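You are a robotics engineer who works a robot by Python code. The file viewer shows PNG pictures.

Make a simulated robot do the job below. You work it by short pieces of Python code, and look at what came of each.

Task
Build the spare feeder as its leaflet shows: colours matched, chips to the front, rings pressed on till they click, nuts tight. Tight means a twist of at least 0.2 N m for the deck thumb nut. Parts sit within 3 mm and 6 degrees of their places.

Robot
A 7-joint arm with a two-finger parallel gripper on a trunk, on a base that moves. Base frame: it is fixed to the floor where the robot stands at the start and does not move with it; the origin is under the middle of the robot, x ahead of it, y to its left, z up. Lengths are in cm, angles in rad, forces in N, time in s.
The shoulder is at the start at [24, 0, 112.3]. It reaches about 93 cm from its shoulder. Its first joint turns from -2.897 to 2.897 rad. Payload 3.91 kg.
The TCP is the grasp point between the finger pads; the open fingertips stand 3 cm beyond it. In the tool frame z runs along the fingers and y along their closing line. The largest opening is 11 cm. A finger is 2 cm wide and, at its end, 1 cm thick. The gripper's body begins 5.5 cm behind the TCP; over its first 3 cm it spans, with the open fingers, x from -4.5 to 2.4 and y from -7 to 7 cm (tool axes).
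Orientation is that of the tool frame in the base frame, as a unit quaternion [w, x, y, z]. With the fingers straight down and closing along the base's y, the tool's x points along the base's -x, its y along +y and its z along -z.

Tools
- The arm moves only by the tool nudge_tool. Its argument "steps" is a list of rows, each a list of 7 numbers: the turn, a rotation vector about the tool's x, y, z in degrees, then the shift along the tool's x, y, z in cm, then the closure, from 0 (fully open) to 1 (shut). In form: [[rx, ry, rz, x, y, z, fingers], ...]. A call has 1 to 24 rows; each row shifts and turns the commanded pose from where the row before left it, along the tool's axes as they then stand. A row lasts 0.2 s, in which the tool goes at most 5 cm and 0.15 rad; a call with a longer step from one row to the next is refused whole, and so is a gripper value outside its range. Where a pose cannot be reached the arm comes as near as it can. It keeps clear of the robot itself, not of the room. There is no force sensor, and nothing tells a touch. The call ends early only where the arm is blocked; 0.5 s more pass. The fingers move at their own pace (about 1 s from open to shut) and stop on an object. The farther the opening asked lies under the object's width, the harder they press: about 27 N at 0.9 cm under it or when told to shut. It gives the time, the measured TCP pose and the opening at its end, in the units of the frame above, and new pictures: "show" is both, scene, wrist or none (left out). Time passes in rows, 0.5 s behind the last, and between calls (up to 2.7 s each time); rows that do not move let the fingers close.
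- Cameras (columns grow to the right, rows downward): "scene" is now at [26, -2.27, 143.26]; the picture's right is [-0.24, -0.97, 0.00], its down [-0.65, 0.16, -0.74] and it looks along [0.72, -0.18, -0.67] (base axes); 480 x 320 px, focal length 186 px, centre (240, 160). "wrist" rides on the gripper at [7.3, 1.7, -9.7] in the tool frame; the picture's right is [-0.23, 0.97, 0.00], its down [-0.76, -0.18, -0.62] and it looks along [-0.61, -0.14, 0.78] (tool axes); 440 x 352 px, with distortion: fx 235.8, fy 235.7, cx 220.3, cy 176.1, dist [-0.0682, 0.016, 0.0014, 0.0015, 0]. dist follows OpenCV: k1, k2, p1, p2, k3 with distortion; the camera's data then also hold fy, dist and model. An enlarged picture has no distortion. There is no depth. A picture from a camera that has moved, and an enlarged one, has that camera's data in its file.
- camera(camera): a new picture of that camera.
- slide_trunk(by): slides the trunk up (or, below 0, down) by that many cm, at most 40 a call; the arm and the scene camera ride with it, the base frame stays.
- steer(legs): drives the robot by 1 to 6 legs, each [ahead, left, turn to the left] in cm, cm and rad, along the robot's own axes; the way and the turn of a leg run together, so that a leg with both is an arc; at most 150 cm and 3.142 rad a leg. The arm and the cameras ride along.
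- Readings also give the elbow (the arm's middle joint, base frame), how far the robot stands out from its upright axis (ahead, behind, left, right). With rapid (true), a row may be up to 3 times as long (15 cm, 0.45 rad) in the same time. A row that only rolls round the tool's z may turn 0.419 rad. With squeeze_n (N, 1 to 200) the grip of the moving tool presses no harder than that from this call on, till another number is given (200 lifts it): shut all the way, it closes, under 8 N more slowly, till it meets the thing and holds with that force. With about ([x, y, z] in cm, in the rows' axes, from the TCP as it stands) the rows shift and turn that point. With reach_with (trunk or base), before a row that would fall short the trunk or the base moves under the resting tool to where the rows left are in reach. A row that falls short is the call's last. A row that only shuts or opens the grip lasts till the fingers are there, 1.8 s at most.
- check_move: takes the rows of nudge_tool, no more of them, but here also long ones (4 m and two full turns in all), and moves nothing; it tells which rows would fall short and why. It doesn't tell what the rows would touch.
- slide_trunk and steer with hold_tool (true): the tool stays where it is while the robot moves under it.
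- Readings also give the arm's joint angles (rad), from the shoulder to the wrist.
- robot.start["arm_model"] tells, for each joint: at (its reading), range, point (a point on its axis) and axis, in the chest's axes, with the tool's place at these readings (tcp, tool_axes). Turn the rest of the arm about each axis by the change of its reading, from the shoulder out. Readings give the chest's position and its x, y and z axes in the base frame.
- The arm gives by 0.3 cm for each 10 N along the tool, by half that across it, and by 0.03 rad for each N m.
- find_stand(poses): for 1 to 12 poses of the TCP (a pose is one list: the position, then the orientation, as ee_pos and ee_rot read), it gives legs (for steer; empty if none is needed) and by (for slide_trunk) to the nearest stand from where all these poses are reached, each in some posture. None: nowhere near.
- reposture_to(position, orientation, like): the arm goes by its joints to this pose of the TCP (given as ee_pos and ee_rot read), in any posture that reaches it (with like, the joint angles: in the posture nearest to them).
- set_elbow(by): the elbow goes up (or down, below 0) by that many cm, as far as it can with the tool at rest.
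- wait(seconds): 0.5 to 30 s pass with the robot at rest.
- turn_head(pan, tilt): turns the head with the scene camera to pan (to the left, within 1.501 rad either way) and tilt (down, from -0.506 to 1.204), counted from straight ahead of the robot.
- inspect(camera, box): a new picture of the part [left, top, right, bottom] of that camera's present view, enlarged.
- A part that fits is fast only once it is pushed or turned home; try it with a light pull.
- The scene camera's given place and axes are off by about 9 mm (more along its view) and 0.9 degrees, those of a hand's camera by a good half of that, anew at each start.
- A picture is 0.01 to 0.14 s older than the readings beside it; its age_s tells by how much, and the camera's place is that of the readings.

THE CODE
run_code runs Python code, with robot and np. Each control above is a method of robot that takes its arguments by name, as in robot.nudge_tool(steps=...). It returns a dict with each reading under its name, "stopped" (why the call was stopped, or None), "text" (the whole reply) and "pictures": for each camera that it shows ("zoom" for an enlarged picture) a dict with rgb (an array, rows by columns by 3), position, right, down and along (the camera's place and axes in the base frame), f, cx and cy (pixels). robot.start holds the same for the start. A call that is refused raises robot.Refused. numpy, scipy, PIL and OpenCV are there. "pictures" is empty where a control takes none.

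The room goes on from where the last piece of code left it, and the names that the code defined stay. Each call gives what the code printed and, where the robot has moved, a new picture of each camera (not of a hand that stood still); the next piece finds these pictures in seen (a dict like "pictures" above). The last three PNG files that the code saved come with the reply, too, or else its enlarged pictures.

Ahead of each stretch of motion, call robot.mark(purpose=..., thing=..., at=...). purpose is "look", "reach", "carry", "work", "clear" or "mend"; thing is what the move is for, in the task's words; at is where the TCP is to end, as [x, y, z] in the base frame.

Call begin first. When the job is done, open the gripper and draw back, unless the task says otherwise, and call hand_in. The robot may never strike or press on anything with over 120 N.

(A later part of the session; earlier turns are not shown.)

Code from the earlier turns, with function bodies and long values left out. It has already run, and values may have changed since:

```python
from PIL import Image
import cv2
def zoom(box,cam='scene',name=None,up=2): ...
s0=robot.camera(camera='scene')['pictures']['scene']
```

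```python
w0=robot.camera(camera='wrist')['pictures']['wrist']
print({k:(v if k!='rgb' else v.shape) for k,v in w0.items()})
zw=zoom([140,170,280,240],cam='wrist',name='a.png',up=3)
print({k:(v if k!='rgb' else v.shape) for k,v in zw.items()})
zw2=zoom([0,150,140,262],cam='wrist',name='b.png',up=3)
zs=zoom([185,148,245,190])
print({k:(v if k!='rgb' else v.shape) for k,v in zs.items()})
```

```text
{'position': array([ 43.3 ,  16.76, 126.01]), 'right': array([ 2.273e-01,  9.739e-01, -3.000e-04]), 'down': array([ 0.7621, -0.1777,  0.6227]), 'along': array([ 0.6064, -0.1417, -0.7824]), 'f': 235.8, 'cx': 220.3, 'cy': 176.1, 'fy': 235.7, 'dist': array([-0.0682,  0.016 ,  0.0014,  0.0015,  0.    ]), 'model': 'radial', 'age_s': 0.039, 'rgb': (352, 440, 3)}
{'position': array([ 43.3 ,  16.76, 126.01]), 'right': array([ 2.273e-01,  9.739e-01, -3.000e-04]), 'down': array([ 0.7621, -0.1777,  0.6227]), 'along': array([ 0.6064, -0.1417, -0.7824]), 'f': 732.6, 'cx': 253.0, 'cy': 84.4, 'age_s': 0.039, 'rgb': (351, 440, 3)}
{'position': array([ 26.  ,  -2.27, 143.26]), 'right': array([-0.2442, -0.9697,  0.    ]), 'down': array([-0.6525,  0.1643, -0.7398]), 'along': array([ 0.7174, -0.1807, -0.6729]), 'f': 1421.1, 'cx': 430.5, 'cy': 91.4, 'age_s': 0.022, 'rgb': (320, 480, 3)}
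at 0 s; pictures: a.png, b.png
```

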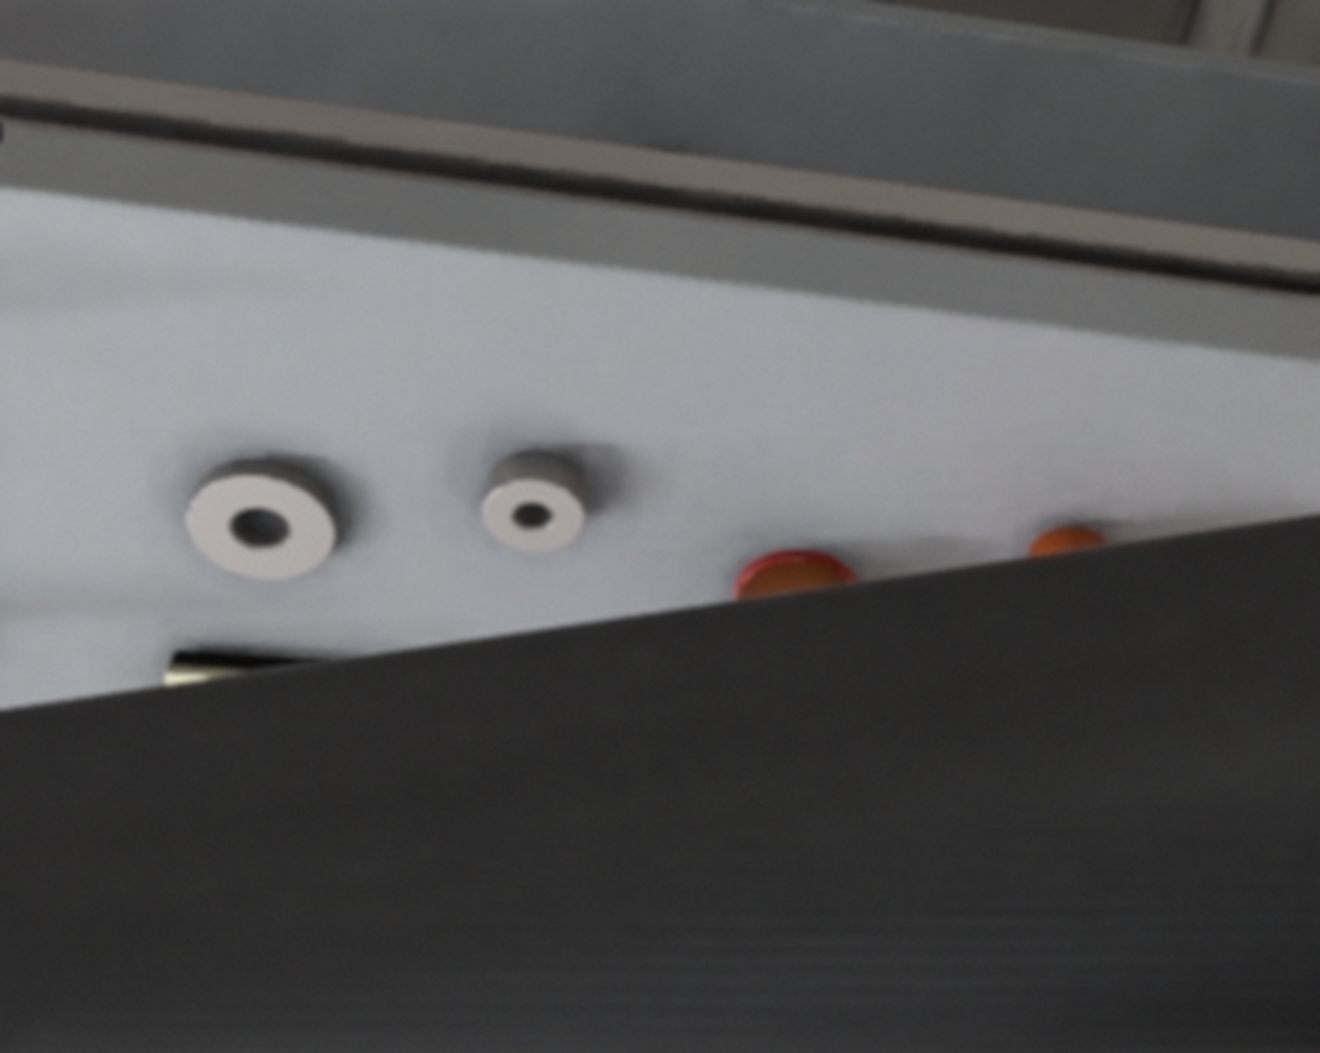

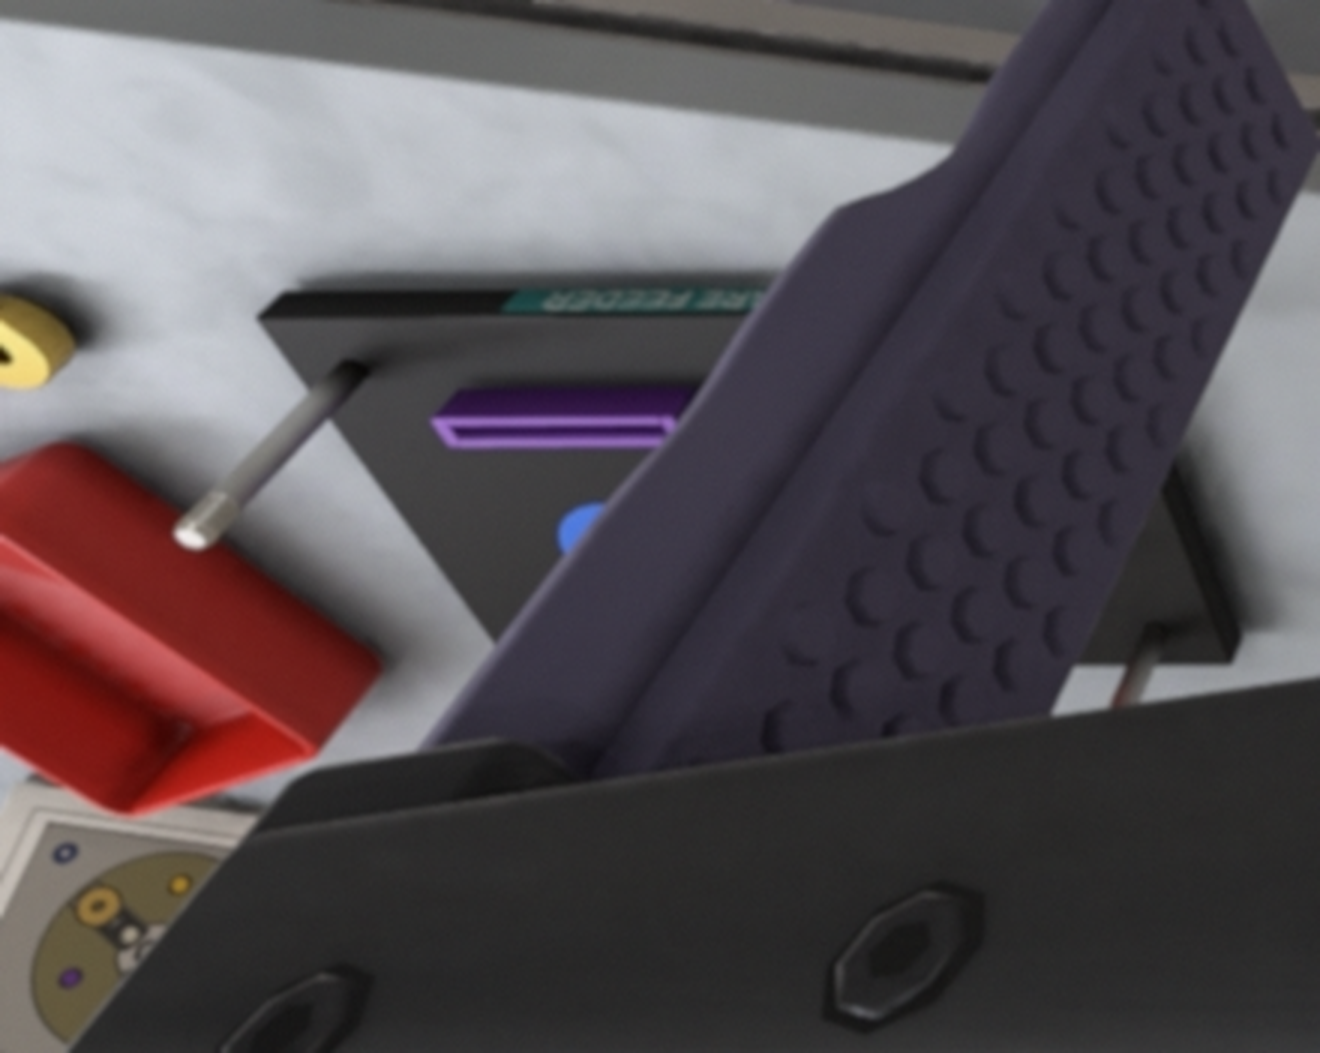

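```python
def ray(p,u,v,up=1):
    # u,v in upscaled picture px
    u=(u+0.5)/up-0.5; v=(v+0.5)/up-0.5
    if 'dist' in p and p['dist'] is not None:
        K=np.array([[p['f'],0,p['cx']],[0,p.get('fy',p['f']),p['cy']],[0,0,1]])
        x,y=cv2.undistortPoints(np.array([[[u,v]]],float),K,np.array(p['dist'],float))[0,0]
    else:
        x=(u-p['cx'])/p['f']; y=(v-p['cy'])/p['f']
    d=np.array(p['along'])+x*np.array(p['right'])+y*np.array(p['down'])
    return np.array(p['position'],float),d/np.linalg.norm(d)
def tri(rays):
    A=np.zeros((3,3));b=np.zeros(3)
    for o,d in rays:
        M=np.eye(3)-np.outer(d,d);A+=M;b+=M@o
    X=np.linalg.solve(A,b)
    return X,[np.linalg.norm(np.cross(X-o,d)) for o,d in rays]
def onz(p,u,v,z,up=1):
    o,d=ray(p,u,v,up); return o+d*(z-o[2])/d[2]
np.set_printoptions(precision=2,suppress=True,linewidth=160)
zb=zoom([234,148,304,195])
print(tri([ray(zs,729,675,3),ray(zw,260,526,3)]))
print(tri([ray(zs,317,709,3),ray(zw,532,514,3)]))
print(tri([ray(zb,1275,530,3),ray(zw2,190,535,3)]))
print(tri([ray(zb,1328,815,3),ray(zw2,260,317,3)]))
print(tri([ray(zb,134,357,3),ray(zw2,1232,660,3)]))
```

```text
(array([79.98, -5.17, 85.6 ]), [np.float64(0.36649984577363426), np.float64(0.3664998457736313)])
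(array([80.25,  2.15, 86.46]), [np.float64(0.4299131016345921), np.float64(0.4299131016346058)])
(array([ 68.4 , -35.04,  91.43]), [np.float64(0.0190594090932319), np.float64(0.01905940909322162)])
(array([ 66.59, -36.74,  84.77]), [np.float64(0.04018219777405006), np.float64(0.04018219777405729)])
(array([ 83.87, -16.93,  85.91]), [np.float64(0.15845897816630286), np.float64(0.15845897816633245)])
at 0 s; pictures: 021_zoom.png
```

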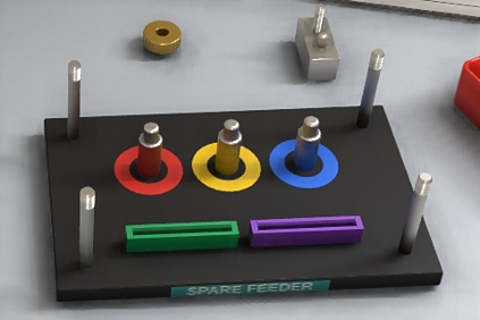

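```python
ZT=84.5
def proj(p,X):
    X=np.atleast_2d(X).astype(float)-np.array(p['position'])
    z=X@np.array(p['along']);x=X@np.array(p['right'])/z;y=X@np.array(p['down'])/z
    if 'dist' in p and p['dist'] is not None:
        k1,k2,p1,p2,k3=p['dist'];r2=x*x+y*y;f=1+k1*r2+k2*r2**2+k3*r2**3
        x,y=x*f+2*p1*x*y+p2*(r2+2*x*x),y*f+p1*(r2+2*y*y)+2*p2*x*y
    return np.stack([p['f']*x+p['cx'],p.get('fy',p['f'])*y+p['cy']],-1),z
def topview(pics,xr,yr,z,res=0.1,grid=10,name=None):
    xs=np.arange(xr[1],xr[0],-res);ys=np.arange(yr[1],yr[0],-res)
    Y,X=np.meshgrid(ys,xs);P=np.stack([X.ravel(),Y.ravel(),np.full(X.size,z)],-1)
    out=np.zeros(X.shape+(3,),np.uint8)
    for p in pics:
        uv,d=proj(p,P);h,w=p['rgb'].shape[:2]
        ok=((d>0)&(uv[:,0]>=0)&(uv[:,0]<=w-1)&(uv[:,1]>=0)&(uv[:,1]<=h-1)).reshape(X.shape)
        im=cv2.remap(np.ascontiguousarray(p['rgb']),uv[:,0].reshape(X.shape).astype(np.float32),uv[:,1].reshape(X.shape).astype(np.float32),cv2.INTER_CUBIC)
        out[ok]=im[ok]
    if grid:
        for gx in np.arange(np.ceil(xr[0]/grid)*grid,xr[1],grid):
            r=int(round((xr[1]-gx)/res));cv2.line(out,(0,r),(out.shape[1],r),(0,255,255),1);cv2.putText(out,'%g'%gx,(2,r-2),0,0.45,(255,0,0),1)
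        for gy in np.arange(np.ceil(yr[0]/grid)*grid,yr[1],grid):
            c=int(round((yr[1]-gy)/res));cv2.line(out,(c,0),(c,out.shape[0]),(0,255,255),1);cv2.putText(out,'%g'%gy,(c+2,12),0,0.45,(255,0,0),1)
    if name: Image.fromarray(out).save(name)
    return out
S0=[s0]+[zoom([x,y,x+90,y+60]) for y in (108,165) for x in (105,180,255,330,390)]
topview(S0,(20,140),(-125,45),ZT,res=0.11,name='a.png');
```

```text
at 0 s; pictures: a.png
```

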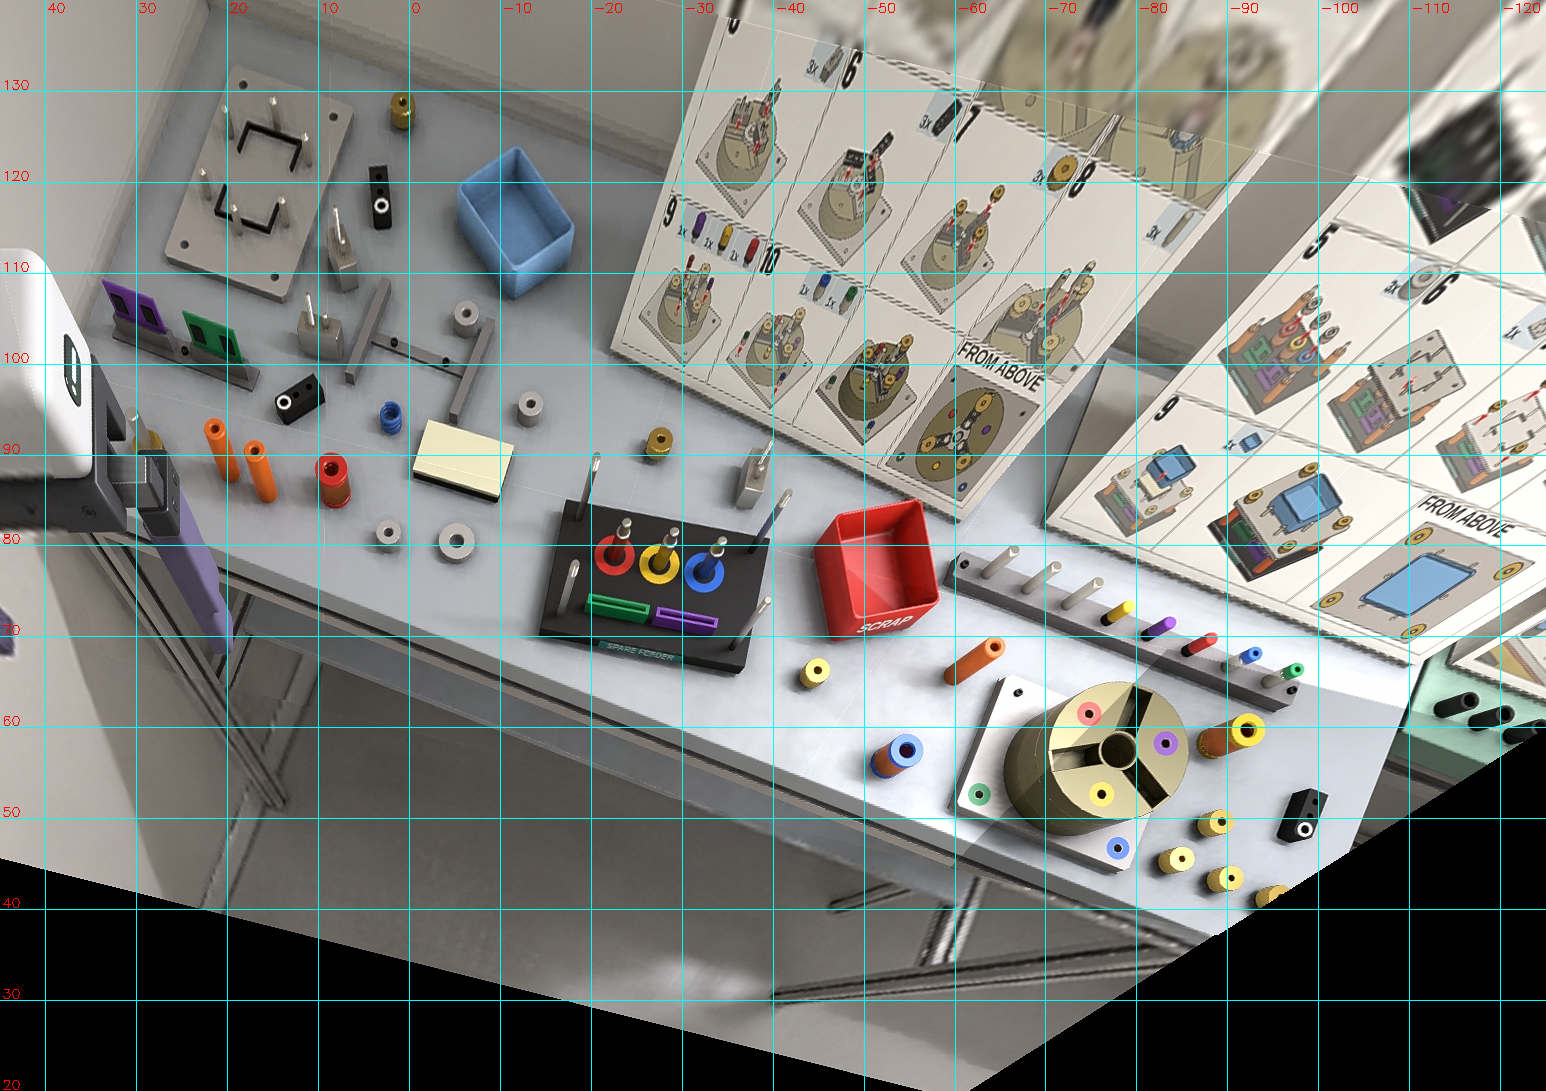

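```python
robot.mark(purpose='look',thing='parts at the right end of the bench',at=[50.6,15,116.3])
r=robot.turn_head(pan=-0.85,tilt=0.738)
print(r['text'])
s1=r['pictures']['scene']
Image.fromarray(s1['rgb']).resize((1440,960),Image.LANCZOS).save('a.png')
```

```text
clock: 1.4
ee_pos: [50.57, 14.98, 116.25]
ee_rot: [0.0, -0.001, 1.0, 0.001]
opening: 11.01
joint angles: [-1.59, 1.714, 0.883, 2.196, 1.007, 2.011, 2.356]
elbow: [25.89, 35.26, 119.84]
trunk travel left (down, up): [-63.8, 4.4]
robot x, y, heading: [-0.2, 0.17, 0.002]
stands out: [55.8, 34.0, 42.5, 34.0]
chest position: [14.04, 0.03, 112.31]
chest axes: [[1.0, 0.0, 0.0], [0.0, 1.0, 0.0], [0.0, 0.0, 1.0]]
head pan, tilt: [-0.85, 0.738]
at 1 s; pictures: scene, wrist, a.png
```

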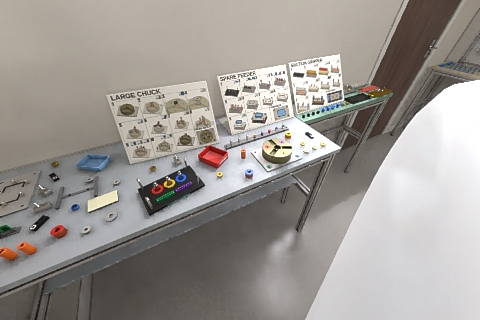

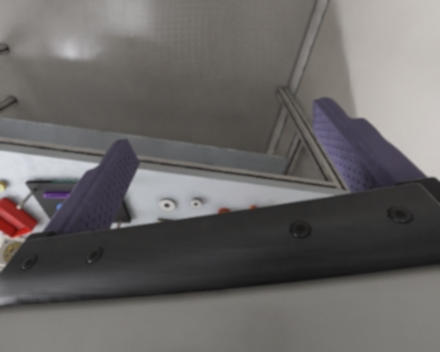

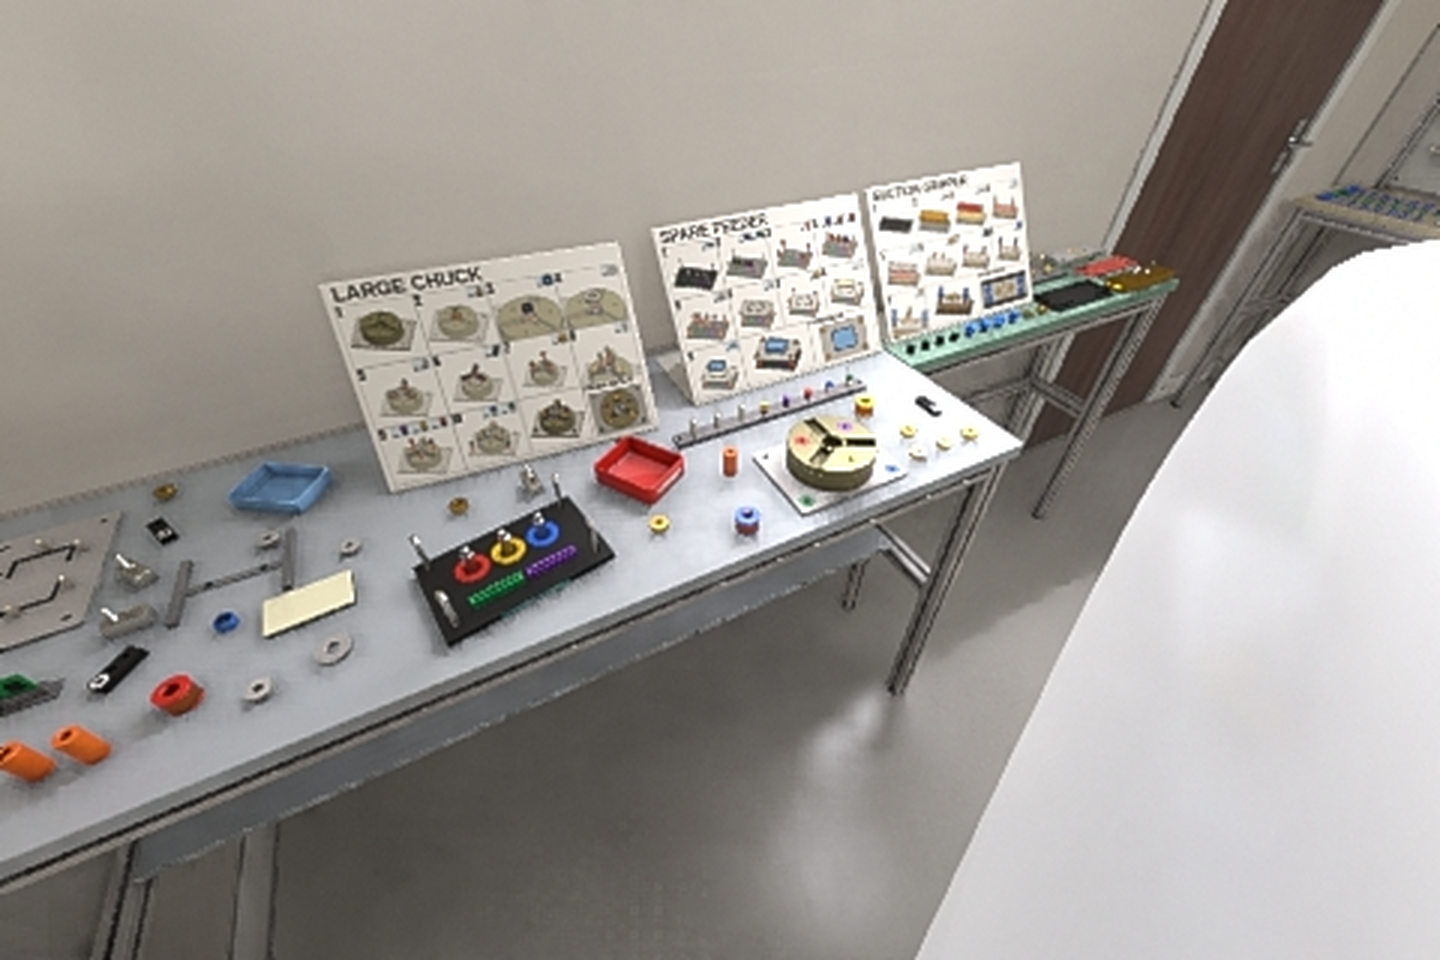

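```python
z1=zoom([275,115,345,162],name='a.png',up=3)
z2=zoom([325,72,400,122],name='b.png',up=3)
z3=zoom([195,105,275,185],name='c.png',up=3)
print(z1['position'])
```

```text
[ 23.12  -6.98 143.26]
at 1 s; pictures: a.png, b.png, c.png
```

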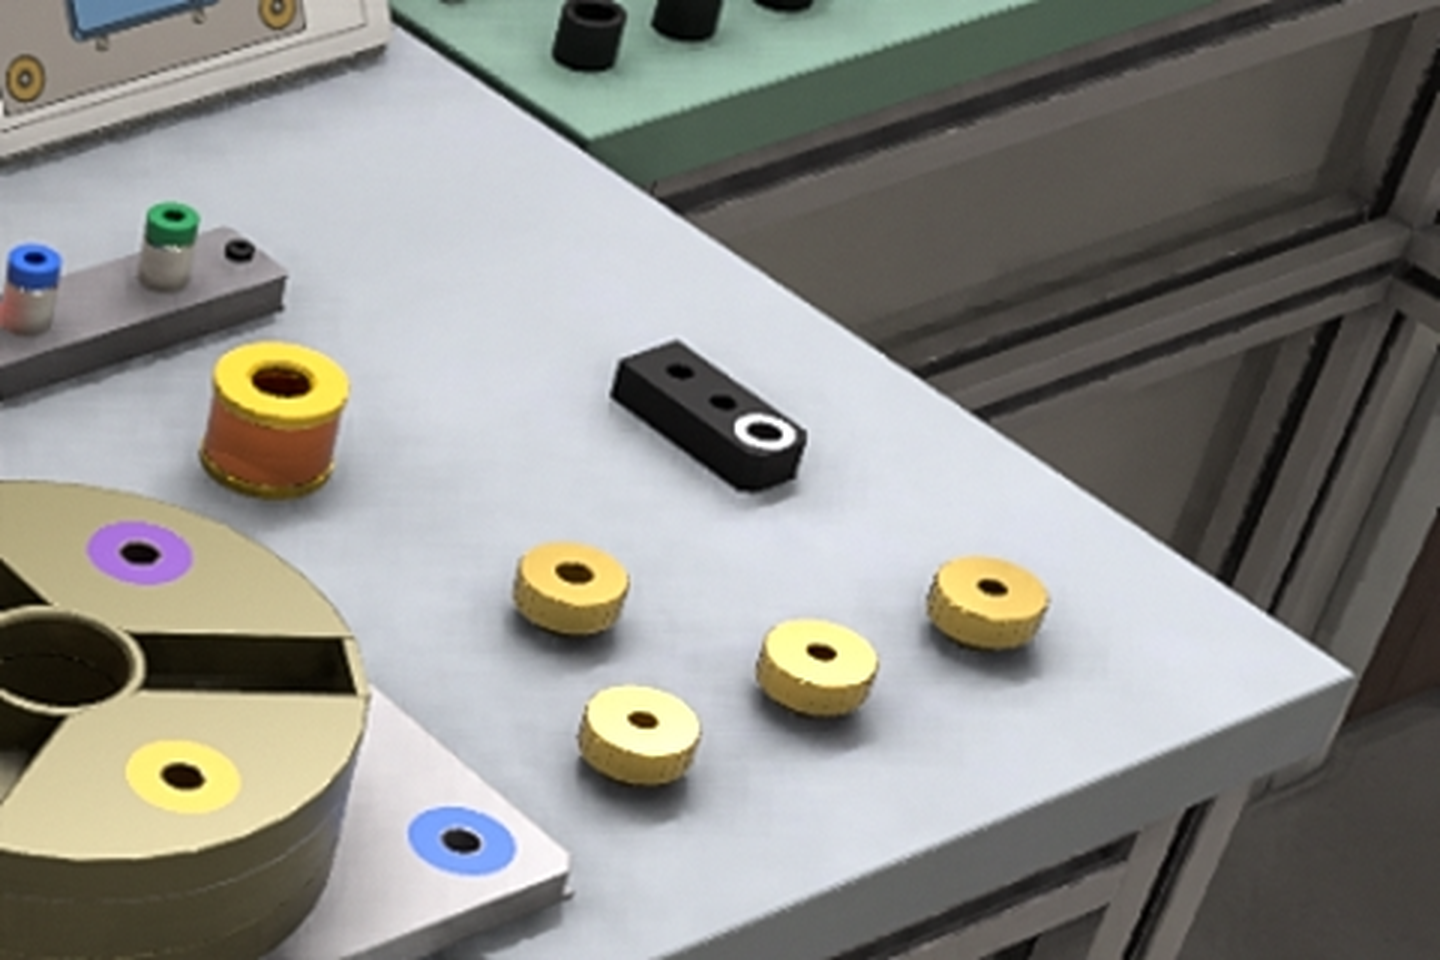

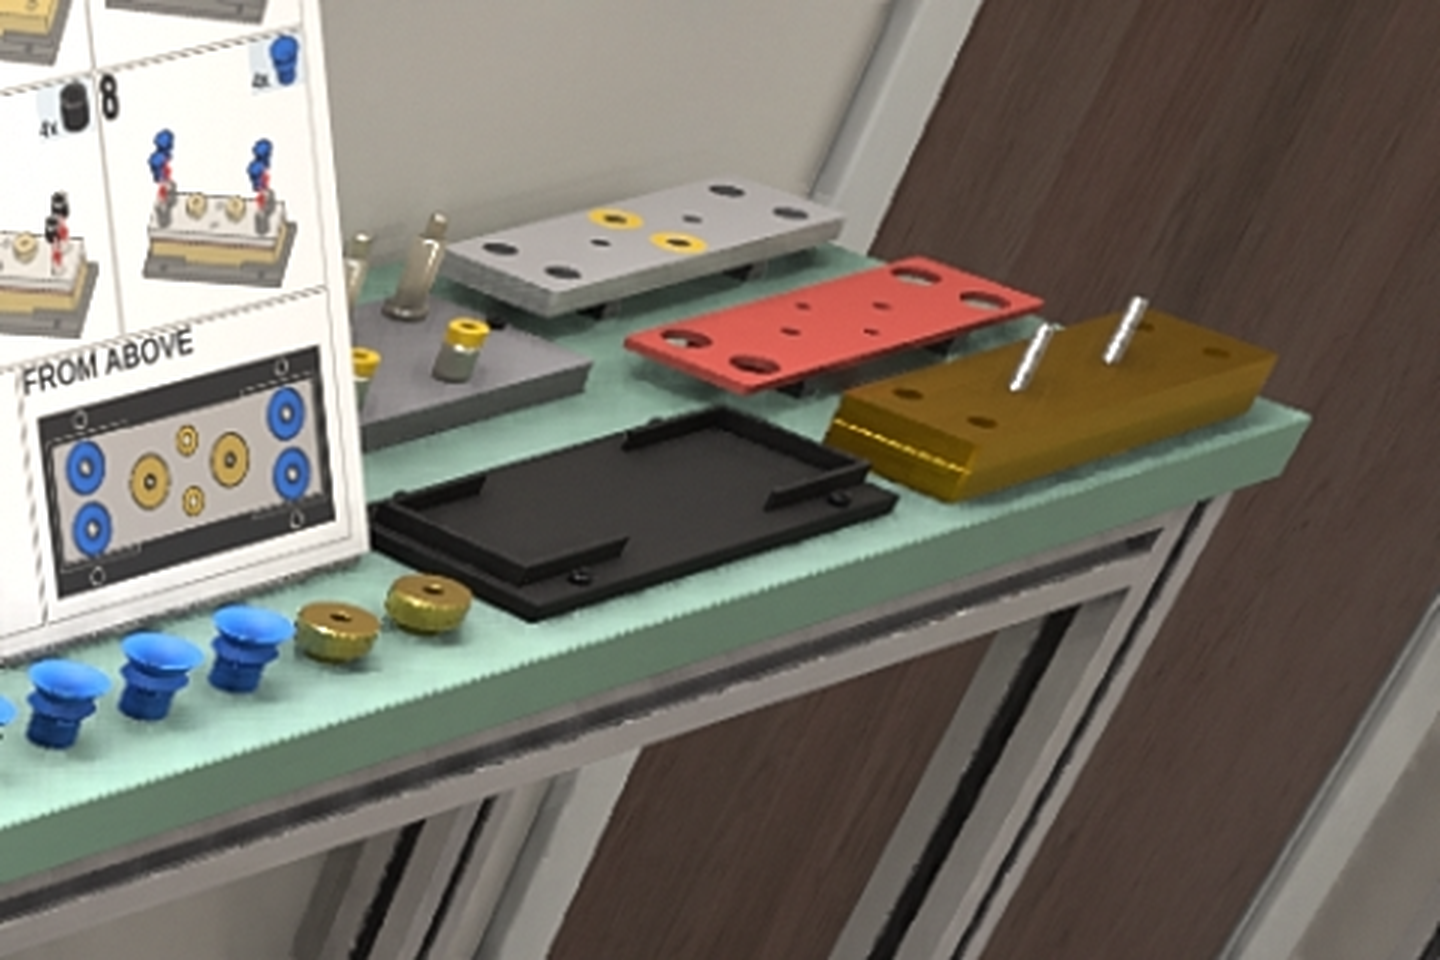

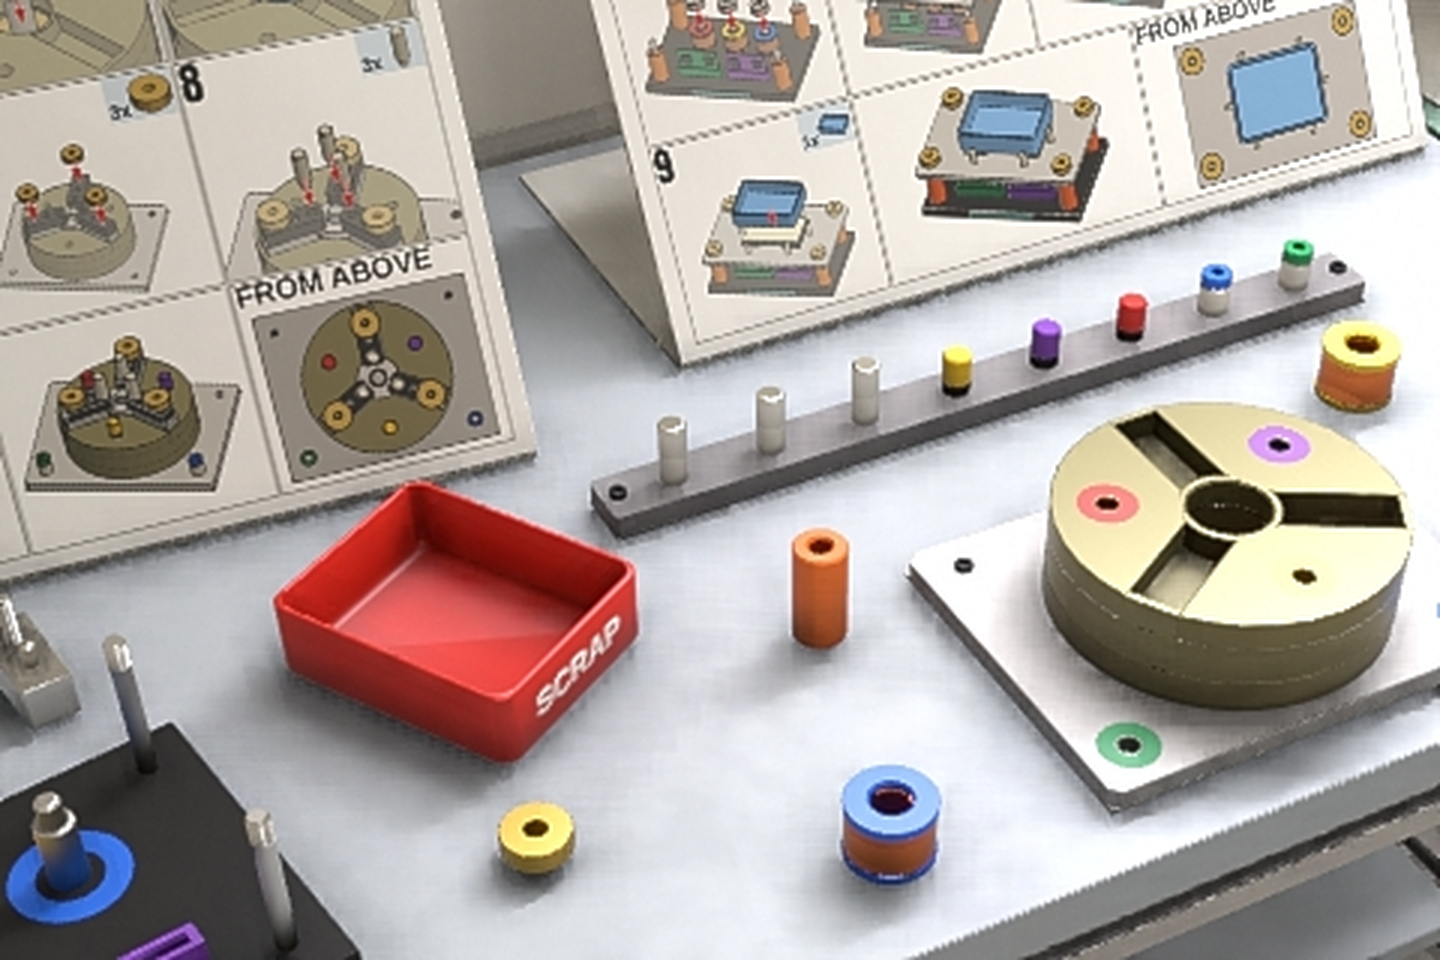

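```python
from scipy.spatial.transform import Rotation as Rot, Slerp
def q2R(q): return Rot.from_quat([q[1],q[2],q[3],q[0]]).as_matrix()
def R2q(R):
    q=Rot.from_matrix(R).as_quat(); return [q[3],q[0],q[1],q[2]]
# table edge direction
a=onz(s0,150,195,ZT);b=onz(s0,479,226,ZT);print(a,b,np.arctan2(-(a-b)[0],(a-b)[1]))
TH=-0.364
def T2B(d,l): return np.array([d*np.cos(TH)-l*np.sin(TH), d*np.sin(TH)+l*np.cos(TH)])
def B2T(p): return np.array([p[0]*np.cos(TH)+p[1]*np.sin(TH), -p[0]*np.sin(TH)+p[1]*np.cos(TH)])
def leg_to(cur,xy,h):
    # constant-twist arc from cur (x,y,heading) to xy,h
    d=np.array(xy)-np.array(cur[:2]);c,s=np.cos(cur[2]),np.sin(cur[2])
    d=np.array([c*d[0]+s*d[1],-s*d[0]+c*d[1]]);t=h-cur[2]
    if abs(t)>1e-4:
        V=np.array([[np.sin(t),-(1-np.cos(t))],[1-np.cos(t),np.sin(t)]])/t;d=np.linalg.solve(V,d)
    return [float(d[0]),float(d[1]),float(t)]
leg=leg_to(r['robot x, y, heading'],T2B(21,13),TH);print(leg)
robot.mark(purpose='reach',thing='green card',at=[*T2B(71.6,28),116.3])
r=robot.turn_head(pan=0.0,tilt=0.95)
s2=r['pictures']['scene']
r=robot.steer(legs=[leg])
print(r['text'])
s3=r['pictures']['scene']
Image.fromarray(s3['rgb']).resize((1440,960),Image.LANCZOS).save('a.png')
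```

```text
[77.6  20.76 84.5 ] [ 36.91 -88.09  84.5 ] -0.35771369120835494
[23.372660898238472, 8.879600449384629, -0.366]
clock: 5.1
ee_pos: [76.85, 0.38, 116.12]
ee_rot: [0.001, 0.182, 0.983, 0.0]
opening: 11.01
joint angles: [-1.59, 1.714, 0.883, 2.196, 1.007, 2.011, 2.356]
elbow: [61.44, 28.07, 119.89]
trunk travel left (down, up): [-63.8, 4.4]
robot x, y, heading: [24.78, 4.35, -0.367]
stands out: [55.8, 34.0, 42.5, 34.0]
chest position: [37.44, -0.63, 112.33]
chest axes: [[0.934, -0.3574, -0.0003], [0.3574, 0.934, 0.0], [0.0003, -0.0001, 1.0]]
head pan, tilt: [0.0, 0.949]
at 5 s; pictures: scene, wrist, a.png
```

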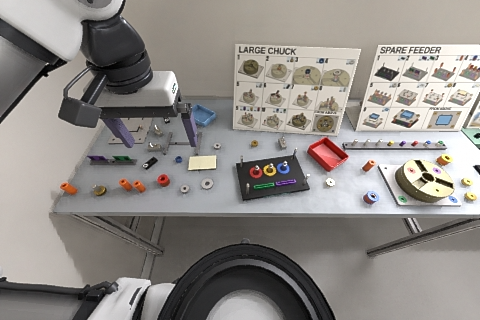

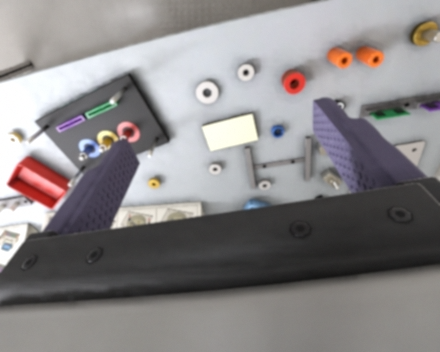

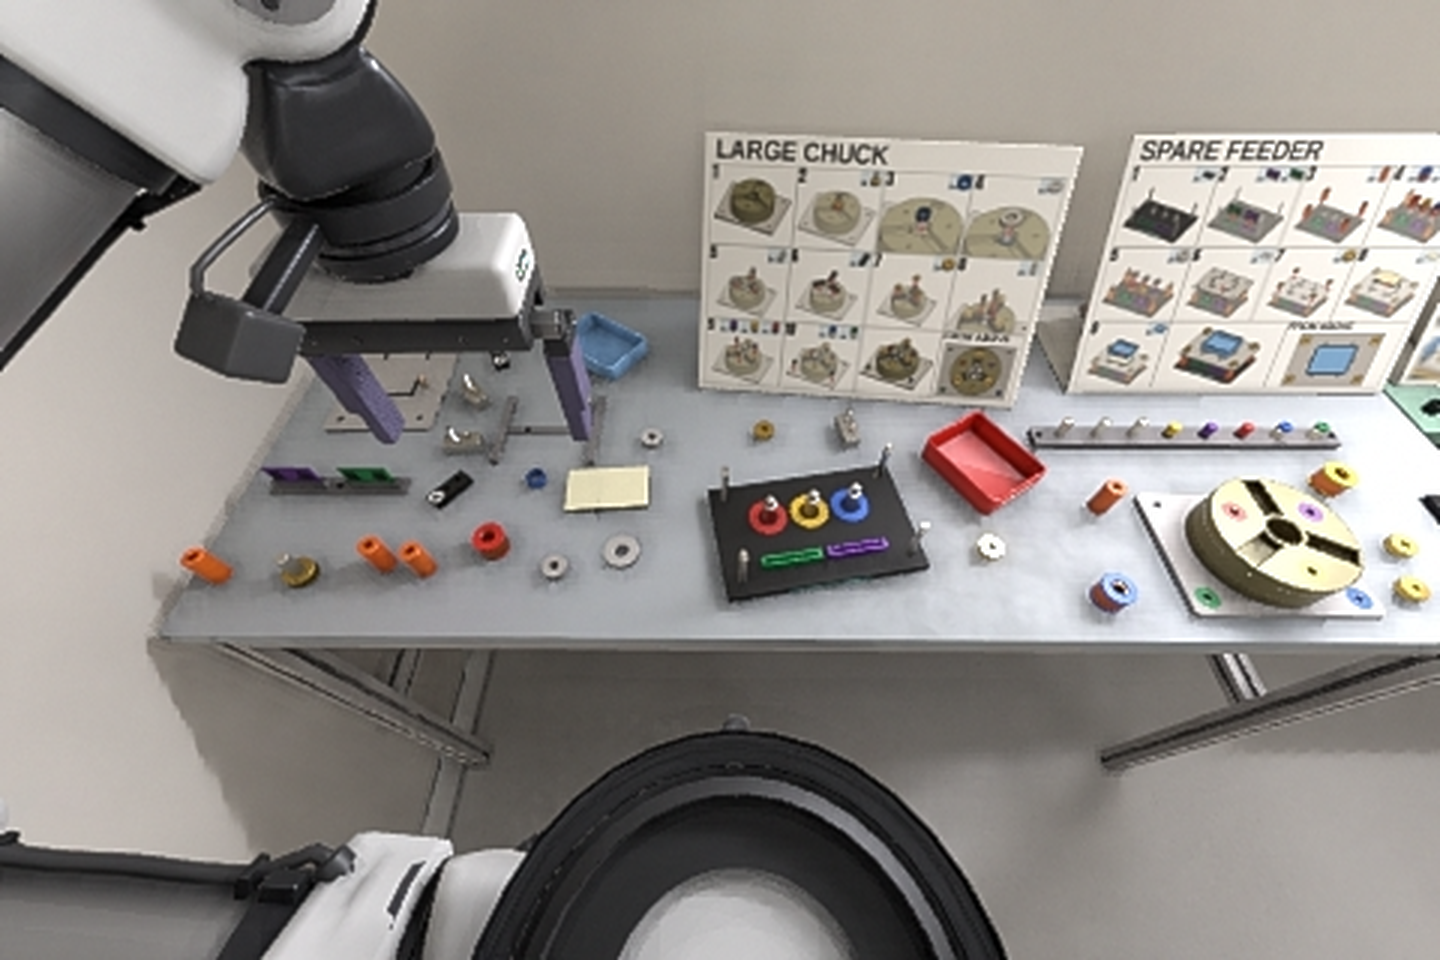

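```python
import pickle, copy
VIEWS=[]
def tiles(cam,boxes):
    return [zoom(b,cam) for b in boxes]
def save_img(z,name,up=3):
    im=Image.fromarray(z['rgb'] if isinstance(z,dict) else z); im.resize((int(im.width*up),int(im.height*up)),Image.LANCZOS).save(name)
state=r
S3=[s3]+[zoom([x,y,x+80,y+53]) for y in (100,125,150,175) for x in (45,110,175,230,290,350,400)]
W3=[zoom([x,y,x+110,y+88],'wrist') for y in (10,60,120) for x in (0,70,140,210,270,330)]
w3=robot.camera(camera='wrist')['pictures']['wrist']
zs3=zoom([230,150,315,207],name='a.png',up=3)
zw3=zoom([30,65,180,185],'wrist',name='b.png',up=3)
zl3=zoom([50,145,150,212],name='c.png',up=3)
```

```text
at 5 s; pictures: a.png, b.png, c.png
```

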